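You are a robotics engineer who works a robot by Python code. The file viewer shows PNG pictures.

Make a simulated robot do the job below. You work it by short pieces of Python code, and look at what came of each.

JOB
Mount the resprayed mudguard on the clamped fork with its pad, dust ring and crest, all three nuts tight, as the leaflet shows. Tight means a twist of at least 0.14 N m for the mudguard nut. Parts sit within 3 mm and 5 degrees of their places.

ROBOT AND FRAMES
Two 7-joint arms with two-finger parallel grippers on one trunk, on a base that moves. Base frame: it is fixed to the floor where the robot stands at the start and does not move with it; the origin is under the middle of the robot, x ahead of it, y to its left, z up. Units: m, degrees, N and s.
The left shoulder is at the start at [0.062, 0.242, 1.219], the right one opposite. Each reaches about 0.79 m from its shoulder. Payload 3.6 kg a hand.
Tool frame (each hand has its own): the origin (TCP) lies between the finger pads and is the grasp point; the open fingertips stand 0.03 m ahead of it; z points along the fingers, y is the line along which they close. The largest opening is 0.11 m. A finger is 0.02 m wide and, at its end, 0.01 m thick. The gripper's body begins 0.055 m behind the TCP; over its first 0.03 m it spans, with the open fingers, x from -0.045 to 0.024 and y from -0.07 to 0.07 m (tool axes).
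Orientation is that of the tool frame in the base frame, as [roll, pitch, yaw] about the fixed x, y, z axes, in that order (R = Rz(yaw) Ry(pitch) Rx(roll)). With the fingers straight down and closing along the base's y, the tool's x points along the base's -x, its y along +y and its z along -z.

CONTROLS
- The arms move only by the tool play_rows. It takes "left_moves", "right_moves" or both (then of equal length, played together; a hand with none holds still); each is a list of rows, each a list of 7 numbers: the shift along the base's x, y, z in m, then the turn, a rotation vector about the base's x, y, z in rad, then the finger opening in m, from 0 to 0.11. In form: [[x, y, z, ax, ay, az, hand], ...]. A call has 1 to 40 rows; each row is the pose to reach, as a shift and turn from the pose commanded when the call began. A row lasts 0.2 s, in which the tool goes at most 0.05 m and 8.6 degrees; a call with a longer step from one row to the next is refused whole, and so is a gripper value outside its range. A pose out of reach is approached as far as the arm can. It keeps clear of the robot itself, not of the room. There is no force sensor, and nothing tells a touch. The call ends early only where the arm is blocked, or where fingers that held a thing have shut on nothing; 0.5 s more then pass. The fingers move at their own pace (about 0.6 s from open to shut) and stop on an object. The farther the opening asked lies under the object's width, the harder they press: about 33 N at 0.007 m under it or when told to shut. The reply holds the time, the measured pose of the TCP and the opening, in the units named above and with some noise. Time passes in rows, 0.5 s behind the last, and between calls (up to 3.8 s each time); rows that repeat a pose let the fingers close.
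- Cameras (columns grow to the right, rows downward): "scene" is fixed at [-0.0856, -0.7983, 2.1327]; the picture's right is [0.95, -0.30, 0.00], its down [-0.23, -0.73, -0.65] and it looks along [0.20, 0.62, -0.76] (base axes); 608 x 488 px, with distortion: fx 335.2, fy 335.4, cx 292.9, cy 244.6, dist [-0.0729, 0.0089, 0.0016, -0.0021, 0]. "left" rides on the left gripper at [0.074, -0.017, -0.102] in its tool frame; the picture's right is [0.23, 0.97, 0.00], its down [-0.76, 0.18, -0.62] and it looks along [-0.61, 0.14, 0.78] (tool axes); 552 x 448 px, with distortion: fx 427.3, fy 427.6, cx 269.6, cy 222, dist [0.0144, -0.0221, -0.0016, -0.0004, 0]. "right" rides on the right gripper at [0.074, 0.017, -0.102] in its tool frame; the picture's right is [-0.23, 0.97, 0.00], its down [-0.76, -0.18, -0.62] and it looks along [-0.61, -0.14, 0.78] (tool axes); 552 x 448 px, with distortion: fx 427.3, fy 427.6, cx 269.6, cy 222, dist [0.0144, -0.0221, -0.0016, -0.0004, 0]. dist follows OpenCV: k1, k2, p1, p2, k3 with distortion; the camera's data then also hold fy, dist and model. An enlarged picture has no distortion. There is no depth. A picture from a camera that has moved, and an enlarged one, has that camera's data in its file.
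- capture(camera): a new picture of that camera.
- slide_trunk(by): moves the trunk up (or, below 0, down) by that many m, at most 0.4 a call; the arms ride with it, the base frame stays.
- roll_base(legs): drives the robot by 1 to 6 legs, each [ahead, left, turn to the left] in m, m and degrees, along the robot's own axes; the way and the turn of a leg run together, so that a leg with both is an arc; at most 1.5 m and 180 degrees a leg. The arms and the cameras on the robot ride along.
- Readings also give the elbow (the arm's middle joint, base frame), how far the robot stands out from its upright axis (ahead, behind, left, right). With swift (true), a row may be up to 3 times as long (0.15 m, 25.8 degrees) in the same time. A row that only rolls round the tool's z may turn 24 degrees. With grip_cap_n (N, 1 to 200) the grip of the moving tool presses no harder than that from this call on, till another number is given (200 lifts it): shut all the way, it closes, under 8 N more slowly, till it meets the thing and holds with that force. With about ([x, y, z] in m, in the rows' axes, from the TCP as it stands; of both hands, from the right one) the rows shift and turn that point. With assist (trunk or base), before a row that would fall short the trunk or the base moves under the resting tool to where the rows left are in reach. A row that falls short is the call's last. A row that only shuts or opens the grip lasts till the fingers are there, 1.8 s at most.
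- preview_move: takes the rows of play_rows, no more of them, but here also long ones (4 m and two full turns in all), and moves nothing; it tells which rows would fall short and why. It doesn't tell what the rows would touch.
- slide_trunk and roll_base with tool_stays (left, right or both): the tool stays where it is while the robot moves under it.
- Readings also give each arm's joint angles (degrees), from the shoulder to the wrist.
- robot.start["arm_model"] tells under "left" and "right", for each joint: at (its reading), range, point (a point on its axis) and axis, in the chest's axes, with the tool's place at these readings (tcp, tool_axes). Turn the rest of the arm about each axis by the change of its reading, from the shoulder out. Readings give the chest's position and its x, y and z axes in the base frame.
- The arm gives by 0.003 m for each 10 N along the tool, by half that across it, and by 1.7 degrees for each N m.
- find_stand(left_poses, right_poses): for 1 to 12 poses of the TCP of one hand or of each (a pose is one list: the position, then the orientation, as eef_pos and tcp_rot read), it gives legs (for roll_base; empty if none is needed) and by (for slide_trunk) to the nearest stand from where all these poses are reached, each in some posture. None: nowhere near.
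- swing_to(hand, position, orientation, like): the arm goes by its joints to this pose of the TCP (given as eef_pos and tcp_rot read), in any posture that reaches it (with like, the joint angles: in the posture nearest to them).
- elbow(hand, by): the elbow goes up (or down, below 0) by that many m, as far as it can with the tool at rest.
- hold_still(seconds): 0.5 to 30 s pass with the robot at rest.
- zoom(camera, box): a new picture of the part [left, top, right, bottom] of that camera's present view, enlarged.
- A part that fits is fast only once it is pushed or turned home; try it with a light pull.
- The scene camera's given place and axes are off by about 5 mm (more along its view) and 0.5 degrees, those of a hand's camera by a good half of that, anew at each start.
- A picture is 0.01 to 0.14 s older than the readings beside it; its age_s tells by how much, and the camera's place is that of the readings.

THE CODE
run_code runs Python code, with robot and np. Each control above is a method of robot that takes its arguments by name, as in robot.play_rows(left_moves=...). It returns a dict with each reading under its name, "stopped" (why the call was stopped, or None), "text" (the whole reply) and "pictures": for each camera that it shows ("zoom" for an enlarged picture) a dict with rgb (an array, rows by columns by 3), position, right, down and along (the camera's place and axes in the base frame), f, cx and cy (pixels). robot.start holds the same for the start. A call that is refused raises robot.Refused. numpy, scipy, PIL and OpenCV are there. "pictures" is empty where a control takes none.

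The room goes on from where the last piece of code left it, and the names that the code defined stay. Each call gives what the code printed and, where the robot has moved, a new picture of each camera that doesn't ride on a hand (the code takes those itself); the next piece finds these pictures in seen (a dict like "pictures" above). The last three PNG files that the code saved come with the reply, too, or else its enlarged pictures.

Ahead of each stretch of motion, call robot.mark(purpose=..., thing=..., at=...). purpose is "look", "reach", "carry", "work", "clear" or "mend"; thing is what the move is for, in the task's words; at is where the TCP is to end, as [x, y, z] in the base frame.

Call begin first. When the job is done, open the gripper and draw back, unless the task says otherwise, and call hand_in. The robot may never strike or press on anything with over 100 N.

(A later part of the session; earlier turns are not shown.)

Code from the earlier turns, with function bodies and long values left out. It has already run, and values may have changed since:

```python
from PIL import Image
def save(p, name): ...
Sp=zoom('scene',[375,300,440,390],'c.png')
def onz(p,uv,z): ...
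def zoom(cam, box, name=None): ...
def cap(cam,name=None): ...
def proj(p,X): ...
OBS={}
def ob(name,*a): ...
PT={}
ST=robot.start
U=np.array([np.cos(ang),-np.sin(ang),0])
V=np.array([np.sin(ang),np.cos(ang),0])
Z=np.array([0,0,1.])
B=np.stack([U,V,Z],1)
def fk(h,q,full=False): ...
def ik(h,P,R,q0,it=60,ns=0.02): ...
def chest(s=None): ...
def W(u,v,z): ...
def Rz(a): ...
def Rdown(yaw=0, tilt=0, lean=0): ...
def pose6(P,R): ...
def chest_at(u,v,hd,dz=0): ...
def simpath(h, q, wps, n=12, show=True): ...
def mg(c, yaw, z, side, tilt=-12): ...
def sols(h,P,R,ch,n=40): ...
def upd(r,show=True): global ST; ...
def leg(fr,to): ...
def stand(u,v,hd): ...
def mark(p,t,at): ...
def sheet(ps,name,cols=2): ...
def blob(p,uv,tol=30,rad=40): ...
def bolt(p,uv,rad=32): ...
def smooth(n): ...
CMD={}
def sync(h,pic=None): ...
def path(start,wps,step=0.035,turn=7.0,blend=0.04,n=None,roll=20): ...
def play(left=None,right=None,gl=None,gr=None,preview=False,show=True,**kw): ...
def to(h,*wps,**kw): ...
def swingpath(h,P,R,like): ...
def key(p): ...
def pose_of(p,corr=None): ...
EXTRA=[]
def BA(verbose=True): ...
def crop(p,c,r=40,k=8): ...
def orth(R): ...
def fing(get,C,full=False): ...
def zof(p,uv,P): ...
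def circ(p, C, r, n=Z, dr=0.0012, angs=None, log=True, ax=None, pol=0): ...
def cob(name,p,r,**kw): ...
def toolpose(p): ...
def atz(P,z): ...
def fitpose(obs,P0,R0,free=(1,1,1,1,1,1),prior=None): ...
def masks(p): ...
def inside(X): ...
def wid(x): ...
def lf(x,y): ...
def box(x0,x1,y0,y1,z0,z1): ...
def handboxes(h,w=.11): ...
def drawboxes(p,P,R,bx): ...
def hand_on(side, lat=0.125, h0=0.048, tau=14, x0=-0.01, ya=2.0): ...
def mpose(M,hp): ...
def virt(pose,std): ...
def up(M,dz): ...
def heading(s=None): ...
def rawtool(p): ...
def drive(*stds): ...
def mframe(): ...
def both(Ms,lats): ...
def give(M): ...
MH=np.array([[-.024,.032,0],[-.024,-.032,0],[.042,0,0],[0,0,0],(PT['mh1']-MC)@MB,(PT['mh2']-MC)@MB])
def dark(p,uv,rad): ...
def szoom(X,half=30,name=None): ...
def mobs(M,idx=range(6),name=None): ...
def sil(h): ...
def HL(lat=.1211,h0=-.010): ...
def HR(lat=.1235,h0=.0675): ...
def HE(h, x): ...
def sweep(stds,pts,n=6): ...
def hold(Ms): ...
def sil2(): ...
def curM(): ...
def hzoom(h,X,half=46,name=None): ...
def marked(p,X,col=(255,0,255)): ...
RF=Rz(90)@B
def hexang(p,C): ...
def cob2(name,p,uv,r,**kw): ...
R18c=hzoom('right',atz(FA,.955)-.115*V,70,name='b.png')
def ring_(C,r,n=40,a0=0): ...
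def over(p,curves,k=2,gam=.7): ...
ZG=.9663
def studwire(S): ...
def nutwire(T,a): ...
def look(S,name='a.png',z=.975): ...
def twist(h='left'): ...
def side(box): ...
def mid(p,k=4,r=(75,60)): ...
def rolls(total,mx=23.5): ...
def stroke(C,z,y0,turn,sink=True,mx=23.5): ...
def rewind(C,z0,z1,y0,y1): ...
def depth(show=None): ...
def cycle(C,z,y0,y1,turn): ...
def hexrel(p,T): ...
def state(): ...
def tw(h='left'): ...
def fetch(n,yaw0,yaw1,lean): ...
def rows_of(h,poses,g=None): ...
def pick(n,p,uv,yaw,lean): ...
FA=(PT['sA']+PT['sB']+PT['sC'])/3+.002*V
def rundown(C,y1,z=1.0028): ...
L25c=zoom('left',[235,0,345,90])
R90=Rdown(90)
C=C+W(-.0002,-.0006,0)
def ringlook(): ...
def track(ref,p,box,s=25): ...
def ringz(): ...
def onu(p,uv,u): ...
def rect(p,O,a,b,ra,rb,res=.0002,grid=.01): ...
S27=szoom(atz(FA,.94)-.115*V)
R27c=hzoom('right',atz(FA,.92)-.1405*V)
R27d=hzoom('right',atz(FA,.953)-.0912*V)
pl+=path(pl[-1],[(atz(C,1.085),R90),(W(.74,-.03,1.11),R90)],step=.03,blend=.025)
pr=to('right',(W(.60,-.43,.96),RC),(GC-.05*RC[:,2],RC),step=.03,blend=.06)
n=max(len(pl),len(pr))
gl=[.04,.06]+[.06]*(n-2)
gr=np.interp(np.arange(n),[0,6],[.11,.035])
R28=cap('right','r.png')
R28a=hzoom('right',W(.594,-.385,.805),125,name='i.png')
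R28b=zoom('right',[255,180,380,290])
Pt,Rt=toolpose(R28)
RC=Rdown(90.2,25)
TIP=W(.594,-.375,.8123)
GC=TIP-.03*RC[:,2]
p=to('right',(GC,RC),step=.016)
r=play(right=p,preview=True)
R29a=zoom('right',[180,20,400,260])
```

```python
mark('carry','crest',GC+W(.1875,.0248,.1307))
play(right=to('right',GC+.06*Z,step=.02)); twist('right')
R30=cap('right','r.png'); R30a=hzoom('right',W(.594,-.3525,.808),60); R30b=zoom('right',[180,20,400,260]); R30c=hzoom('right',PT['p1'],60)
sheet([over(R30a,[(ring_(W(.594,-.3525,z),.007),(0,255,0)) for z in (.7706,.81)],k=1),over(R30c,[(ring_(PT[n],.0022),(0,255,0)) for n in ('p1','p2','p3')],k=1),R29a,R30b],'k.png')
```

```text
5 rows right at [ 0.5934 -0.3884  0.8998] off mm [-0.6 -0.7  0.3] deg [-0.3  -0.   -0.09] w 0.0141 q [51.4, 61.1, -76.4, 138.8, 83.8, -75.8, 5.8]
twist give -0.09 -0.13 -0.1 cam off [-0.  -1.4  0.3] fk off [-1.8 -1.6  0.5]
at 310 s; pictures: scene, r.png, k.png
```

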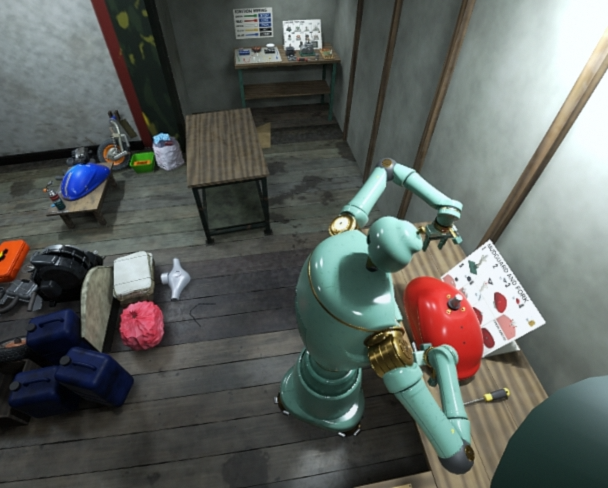

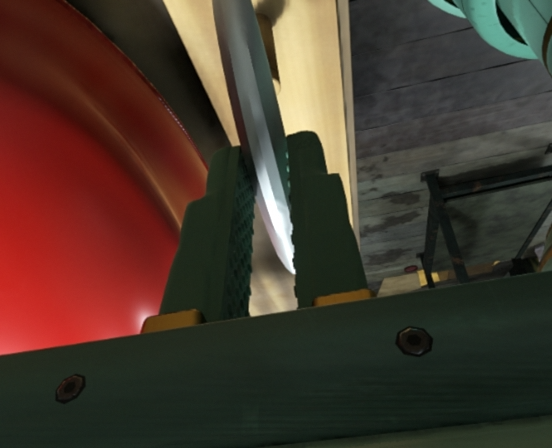

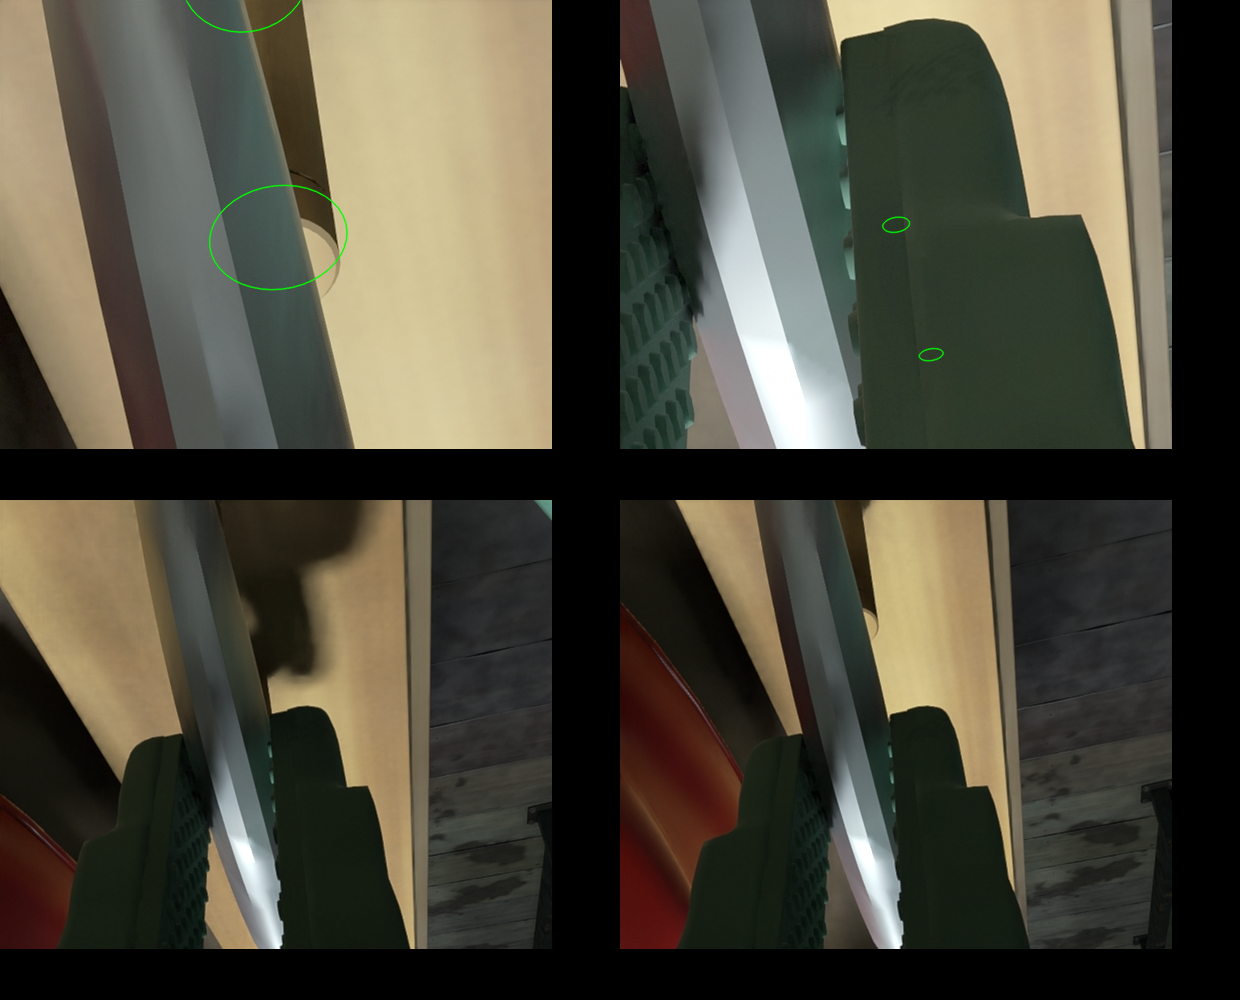

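```python
RC2=Rdown(89.8,25); T=GC+W(.7813-.594+.0005,.0248,.131)
p=to('right',(atz(GC,1.0),RC),(atz(T-.06*U,1.03),RC2),(atz(T,1.02),RC2),(T+.024*Z,RC2),step=.03,blend=.06)
r=play(right=p,preview=True); assert 'every row' in r['text']
mark('carry','crest',T); play(right=p); twist('right')
R31=cap('right','r.png'); S31=szoom(PT['c1']+W(0,.025,.03),name='l.png')
```

```text
14 right hand would fall short: row 4 (row 4: joint 4 at its end (1 is at the shoulder); short by 0.009 m and 0.0 degrees; another posture of the arm reaches the last pose; with assist the robot looks for a place from which the rows are in reach)
Traceback (most recent call last):
  File "code102", line 4, in <module>
    r=play(right=p,preview=True); assert 'every row' in r['text']
                                         ^^^^^^^^^^^^^^^^^^^^^^^^
AssertionError
at 310 s; pictures: scene
```

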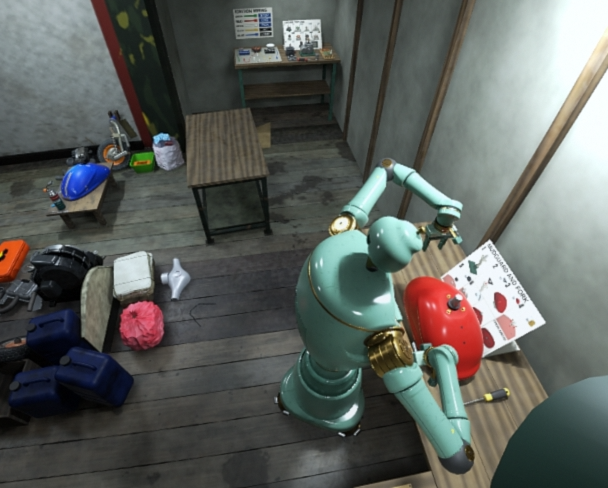

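```python
p=to('right',(W(.64,-.385,.995),RC),(atz(T-.055*U,1.03),RC2),(atz(T,1.02),RC2),(T+.024*Z,RC2),step=.03,blend=.05)
r=play(right=p,preview=True); assert 'every row' in r['text']
mark('carry','crest',T); play(right=p); twist('right')
R31=cap('right','r.png'); S31=szoom(PT['c1']+W(0,.025,.03),name='l.png')
```

```text
12 every row is in reach
12 rows right at [ 0.7813 -0.3637  0.995 ] off mm [-0.6 -0.8  0.5] deg [-0.2   0.18 -0.  ] w 0.0141 q [74.6, 42.3, -69.9, 104.1, 115.8, -92.2, -4.4]
twist give -0.0 -0.13 0.01 cam off [-1.3  1.1  0.5] fk off [-2.   0.3  0.5]
at 313 s; pictures: scene, r.png, l.png
```

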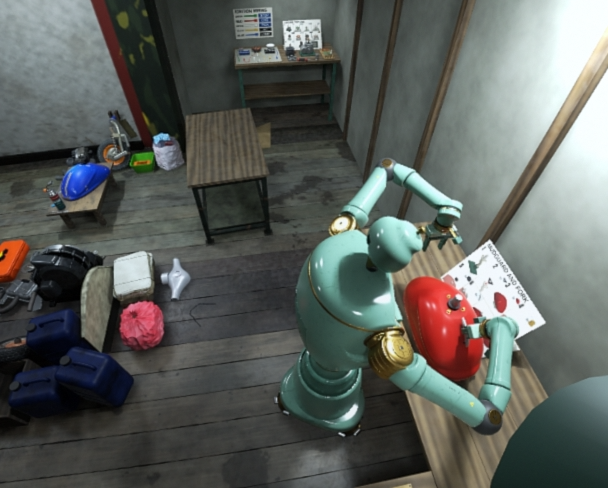

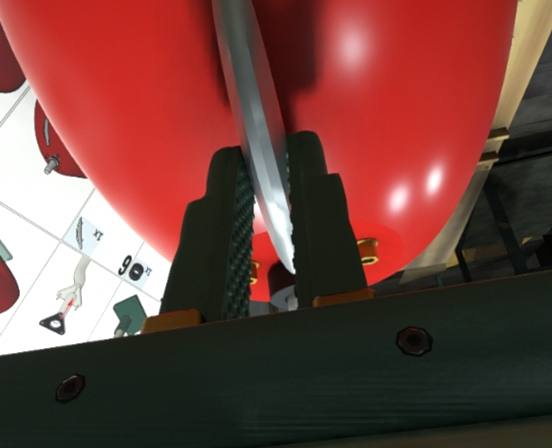

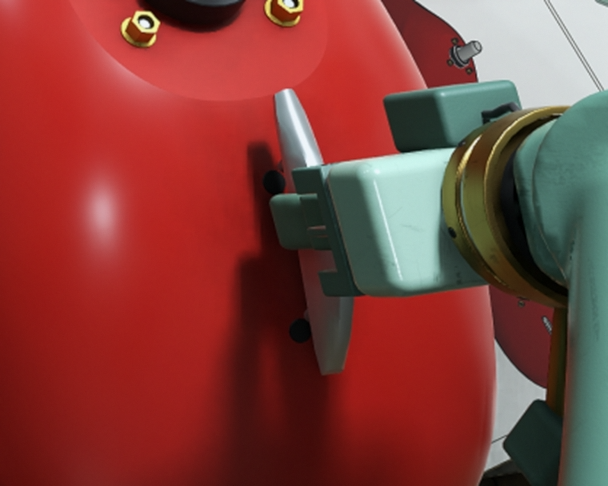

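```python
D=W(.7811-.594,.0248,.155)
a_=rect(Sp,.594*U,V,Z,(-.32,-.44),(.76,.86)); b_=rect(S31,.594*U+D,V,Z,(-.32,-.44),(.76,.86))
Ra=hzoom('right',PT['sA']); 
sheet([a_,b_,over(Ra,nutwire(atz(PT['sA'],.9757),76),k=1),marked(S31,[PT['c1'],PT['c2'],atz(PT['sA'],.9757),atz(PT['sB'],.9757)])],'m.png')
```

```text
at 313 s; pictures: m.png
```

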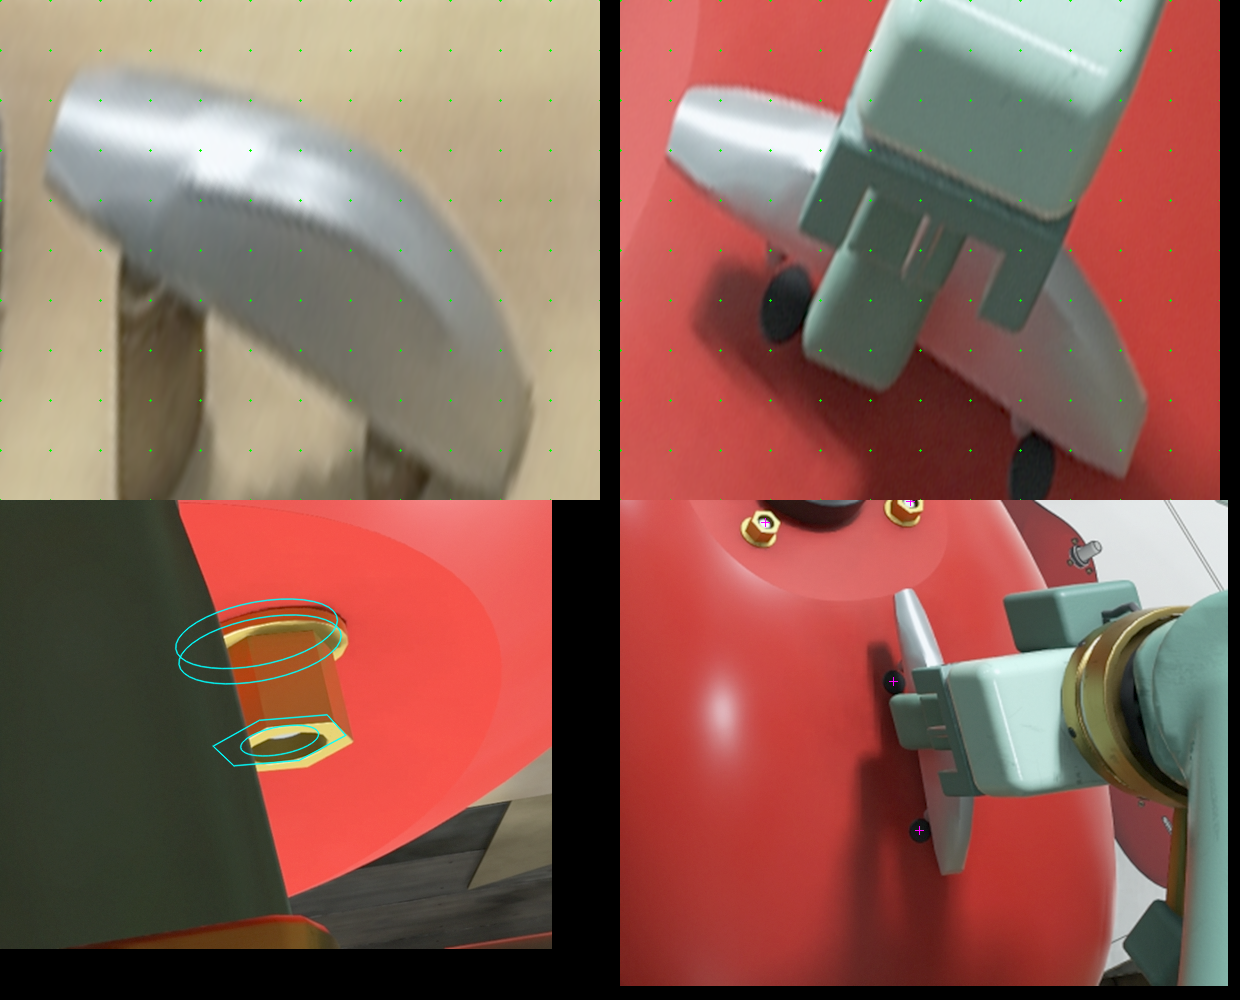

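```python
T=T+W(.0001,-.001,0)
play(right=[(T+z*Z,RC2) for z in (.022,.019,.015,.011,.007,.004,.002)]); twist('right')
def crestlook(name='n.png'):
    s=szoom(PT['c1']+W(0,.025,.03)); r=zoom('right',[180,20,400,260]); n_=zoom('right',[325,225,417,300])
    sheet([rect(s,.7812*U,V,Z,(-.295,-.415),(.89,.99)),s,r,n_],name); return s,r,n_
K1=crestlook()
```

```text
7 rows right at [ 0.7832 -0.3637  0.9736] off mm [1.2 0.2 1.1] deg [ 0.    0.36 -0.02] w 0.0141 q [71.7, 42.1, -70.0, 102.9, 113.1, -90.1, -6.9]
twist give -0.02 0.0 -0.04 cam off [-0.7 -0.9  0.1] fk off [-1.5  0.  -0.2]
at 314 s; pictures: scene, n.png
```

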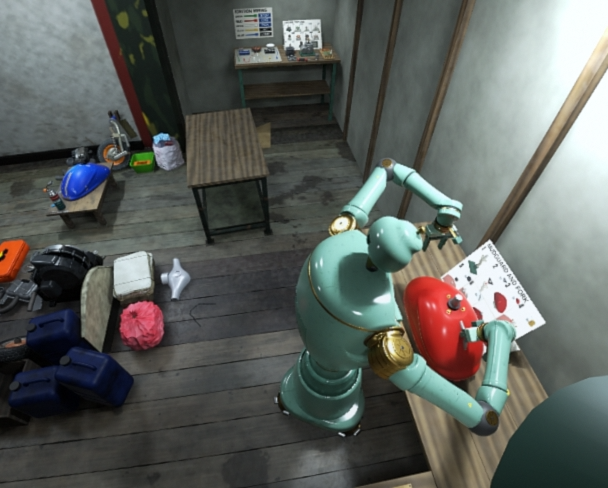

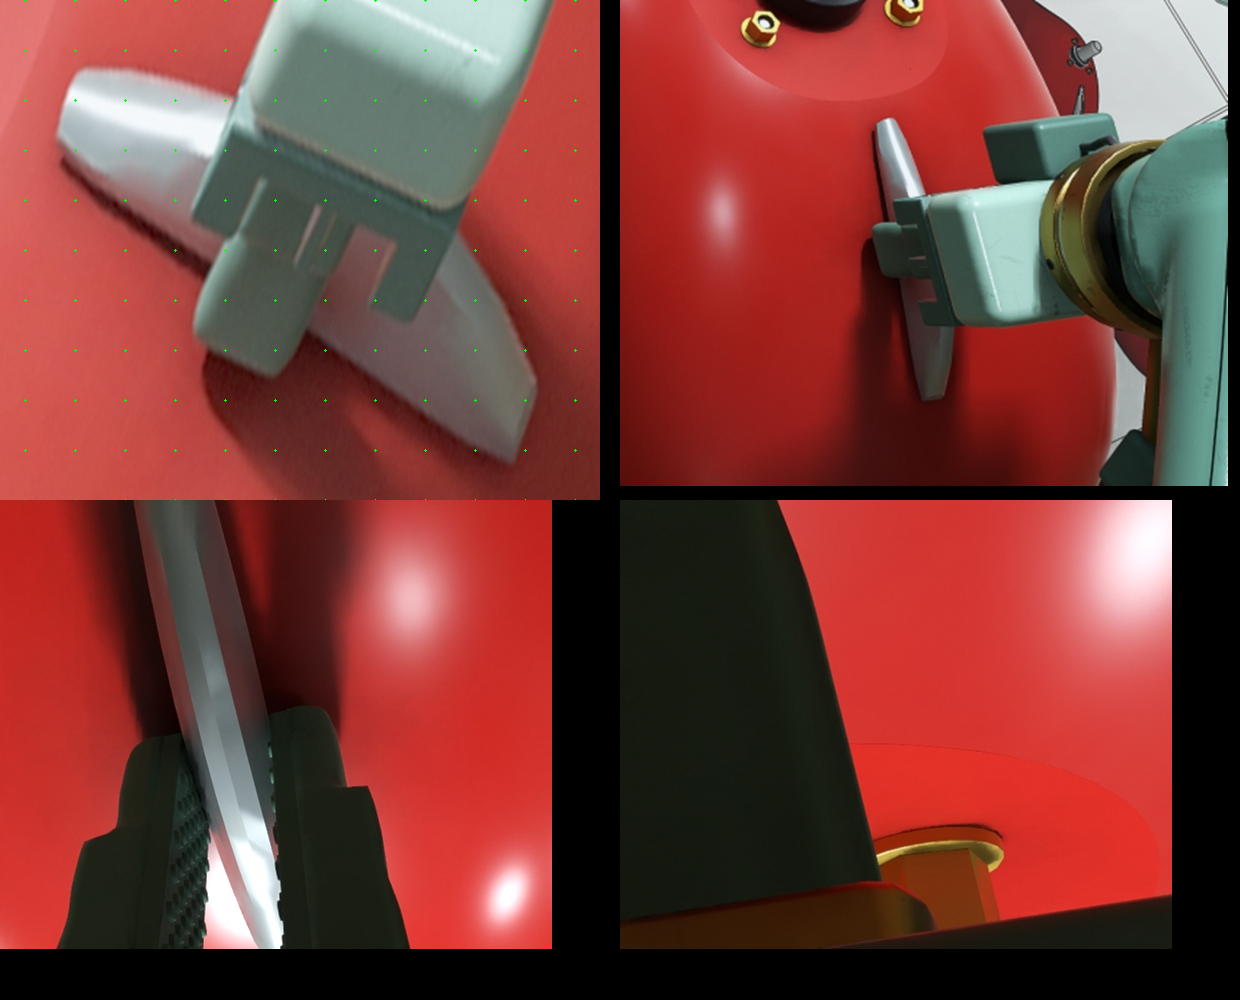

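```python
X_=PT['c2']+W(0,.02,.012); dzpx=(proj(K1[0],X_+.001*Z)-proj(K1[0],X_))[0]
def crestz(s):
    o_=[track(K1[0],s,b) for b in ((255,115,290,165),(300,360,332,405))]; print('crest ends, mm from before',[round(float(d@dzpx/(dzpx@dzpx)),2) for d in o_],'across',[round(float(np.cross(np.r_[dzpx,0],np.r_[d,0])[2]/(dzpx@dzpx)),2) for d in o_])
mark('work','crest',T)
play(right=[(T+z*Z+v*V,RC2) for z,v in ((0,0),(-.002,.0002),(-.004,.0006),(-.0065,.0011))]); twist('right')
K2=crestlook('o.png'); crestz(K2[0])
```

```text
4 rows right at [ 0.7807 -0.3628  0.9688] off mm [-1.2 -0.1  4.8] deg [ 0.1   0.27 -0.46] w 0.0141 q [71.3, 42.2, -69.9, 102.9, 112.5, -89.5, -6.9]
twist give -0.46 -0.43 -0.53 cam off [-1.2 -1.5  6.3] fk off [-1.6 -1.2  7.2]
crest ends, mm from before [-1.97, -3.19] across [-0.81, -2.75]
at 315 s; pictures: scene, o.png
```

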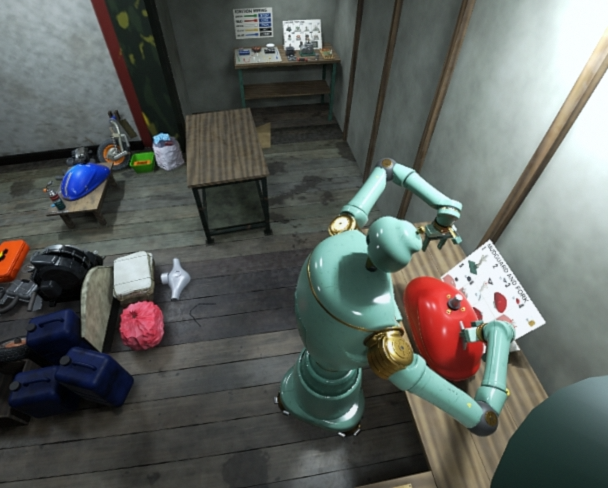

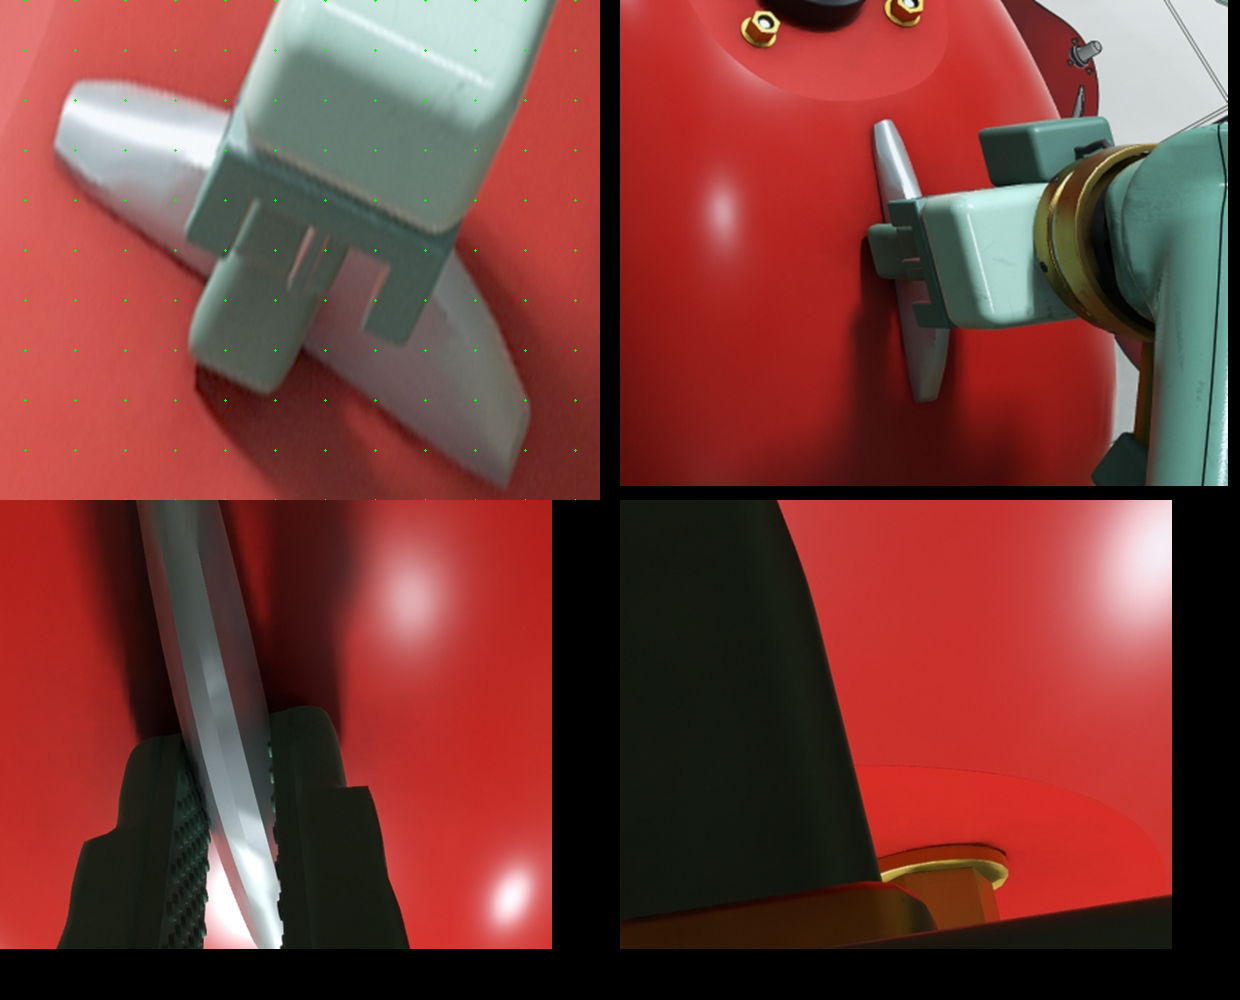

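```python
play(right=[(T+z*Z+v*V,RC2) for z,v in ((-.002,.0003),(.001,0))]); twist('right')
K3=crestlook('p.png'); crestz(K3[0]); print([track(K1[2],K[2],(290,310,400,378),35) for K in (K2,K3)])
```

```text
2 rows right at [ 0.7807 -0.3628  0.9689] off mm [-1.2  1.  -2.6] deg [ 0.1   0.27 -0.46] w 0.0141 q [71.4, 42.3, -69.9, 103.3, 112.5, -89.6, -6.7]
twist give -0.46 -0.42 -0.36 cam off [-1.1 -0.5 -1.2] fk off [-3.7  1.2  0.2]
crest ends, mm from before [-1.97, -3.13] across [-0.81, -2.65]
[array([ 4.33  , 18.7566]), array([ 4.4768, 19.2323])]
at 316 s; pictures: scene, p.png
```

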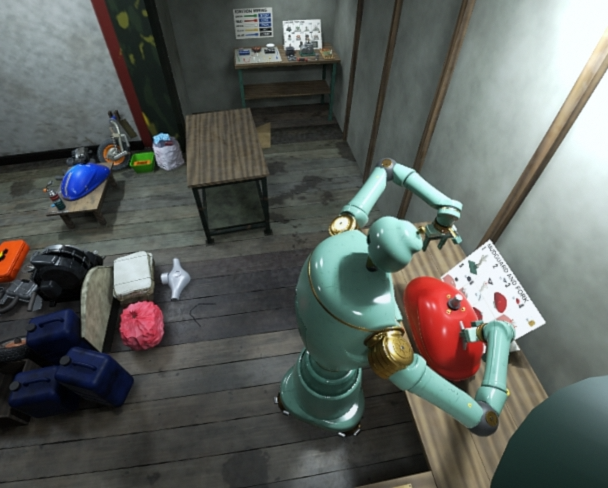

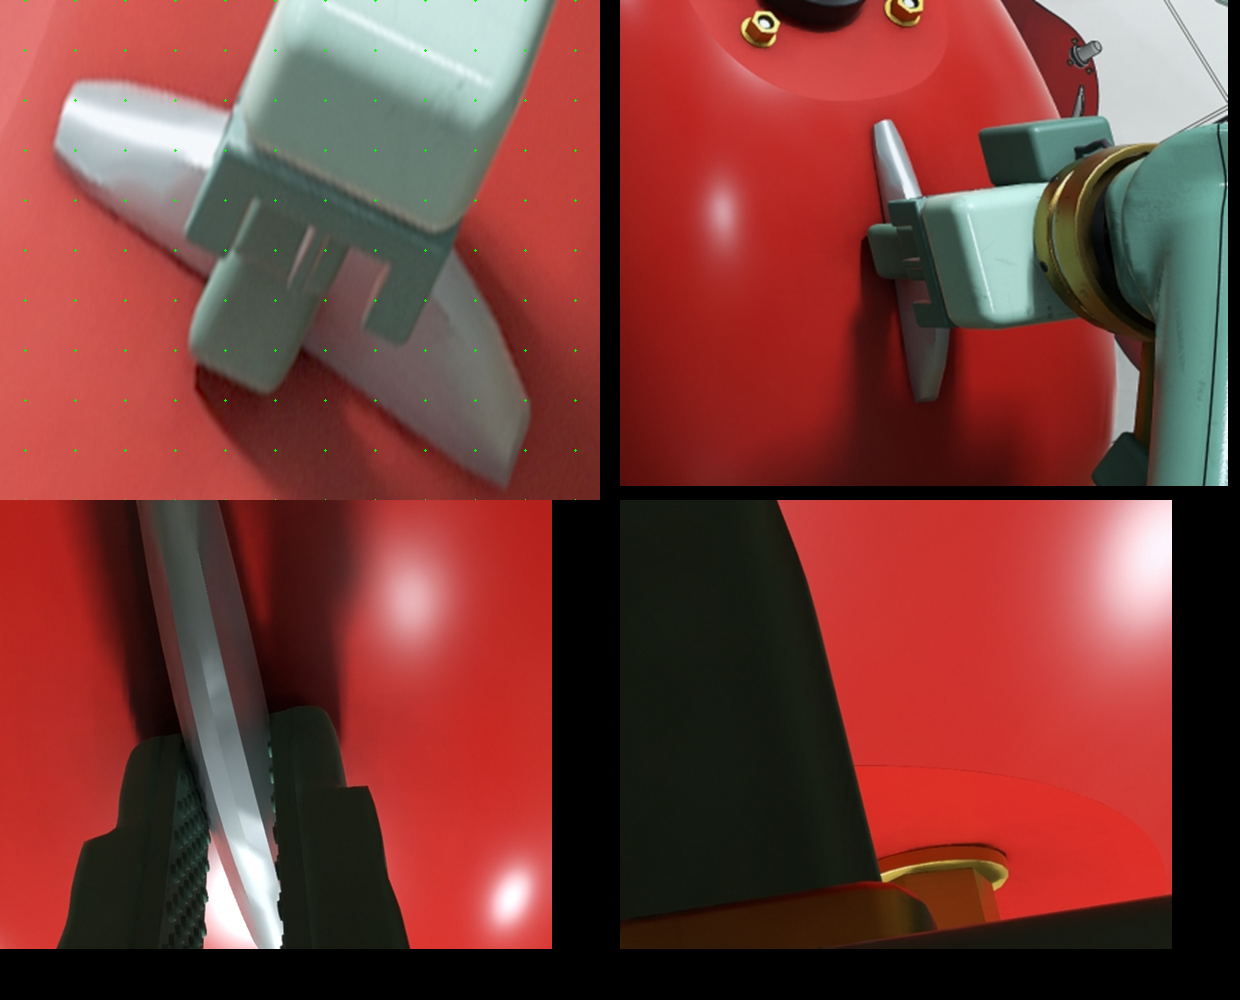

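```python
T0=T+W(-.0006,0,-.0005); p=[(T0,RC2)]*2; END=(W(.73,-.50,1.10),Rdown(84,25))
p+=path(p[-1],[(T0-.05*RC2[:,2],RC2),END],step=.03,blend=.02)
mark('clear','crest',END[0]); play(right=p,gr=[0.,.035]+list(np.linspace(.04,.08,len(p)-2)))
Fa=cap('right'); Fb=zoom('scene',[385,255,515,385]); Fc=szoom(atz(FA,.96)-.05*V,42); Fd=hzoom('right',atz(FA,.975),75); Fe=hzoom('right',PT['c1']+W(0,.025,.02),115); Ff=zoom('scene',[450,375,520,425])
sheet([Fa,Fb,Fc,Fd,Fe,Ff],'q.png',3)
lz=zoom('scene',[490,280,555,340]); print('leaflet corner',proj(lz,W(1.0732,-.3983,1.0234))); save(lz,'s.png')
```

```text
12 rows right at [ 0.7284 -0.5016  1.1001] off mm [-1.6 -1.6  0.1] deg [-0.09  0.1  -0.35] w 0.0802 q [83.4, 68.8, -63.5, 116.2, 138.2, -101.8, -3.8]
leaflet corner [[503.7031 347.6342]]
at 319 s; pictures: scene, q.png, s.png
```

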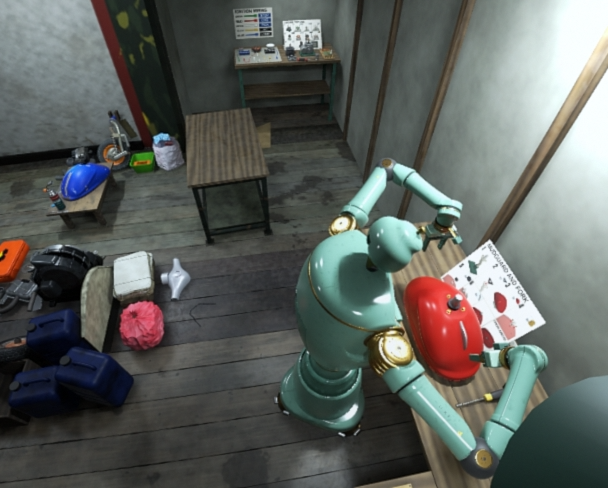

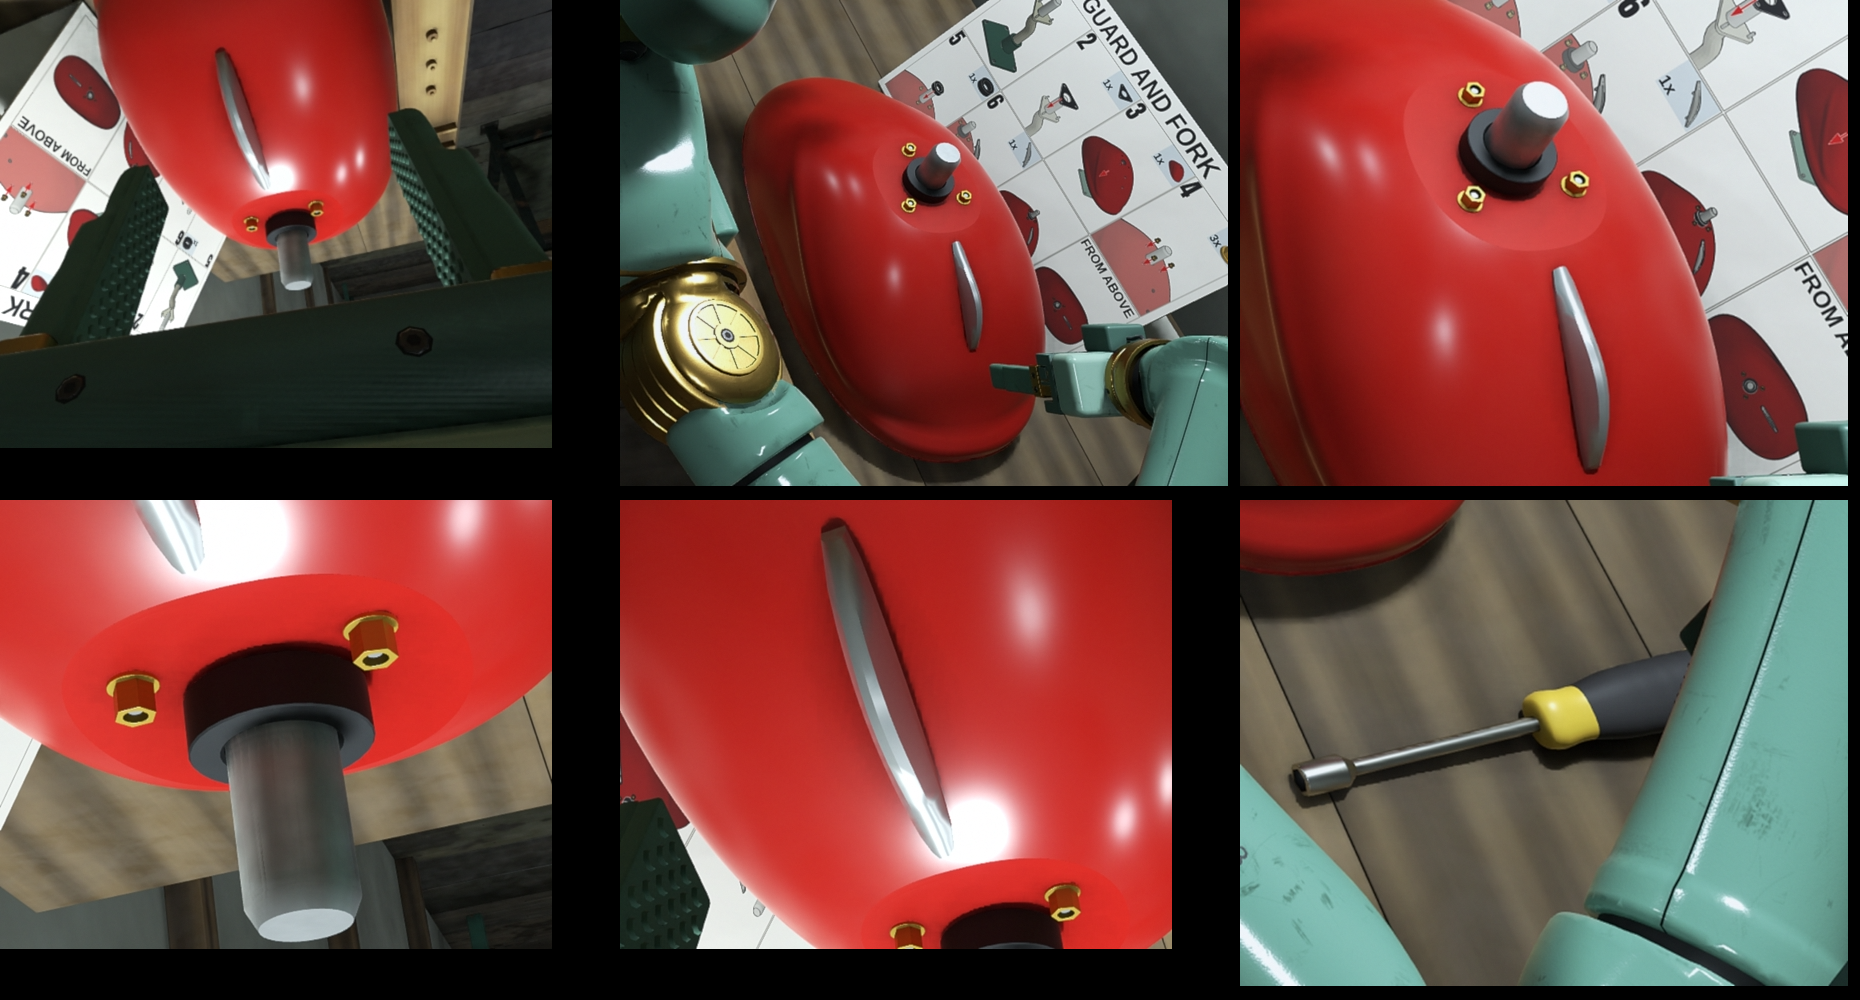

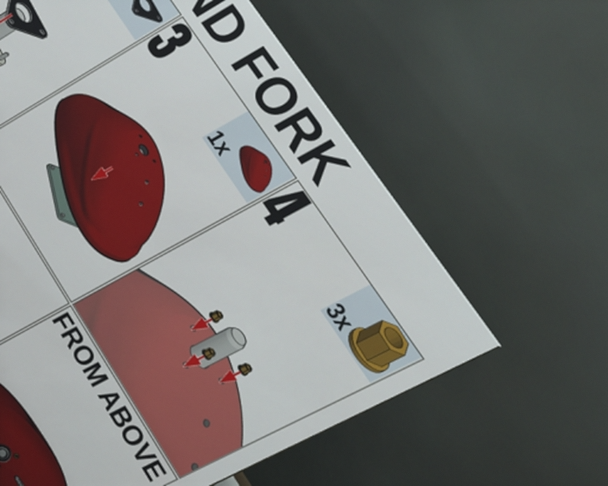

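```python
n_=atz(Fd['position']-FA,0); n_/=np.linalg.norm(n_)
print('nut tops',zof(Fd,(376,156),PT['sA']),zof(Fd,(136,214),PT['sB']),'ring bottom/top',zof(Fd,(272,149),FA+.025*n_),zof(Fd,(278,206),FA+.0245*n_))
print(ST['left_width'],ST['right_width'])
```

```text
nut tops 0.9748252529069807 0.9747898846770361 ring bottom/top 0.9657860441278606 0.9819382365581034
0.0596 0.0802
at 319 s; pictures: none, as the robot has not moved
```

Request:
hand_in()

```text
Handed in.
```

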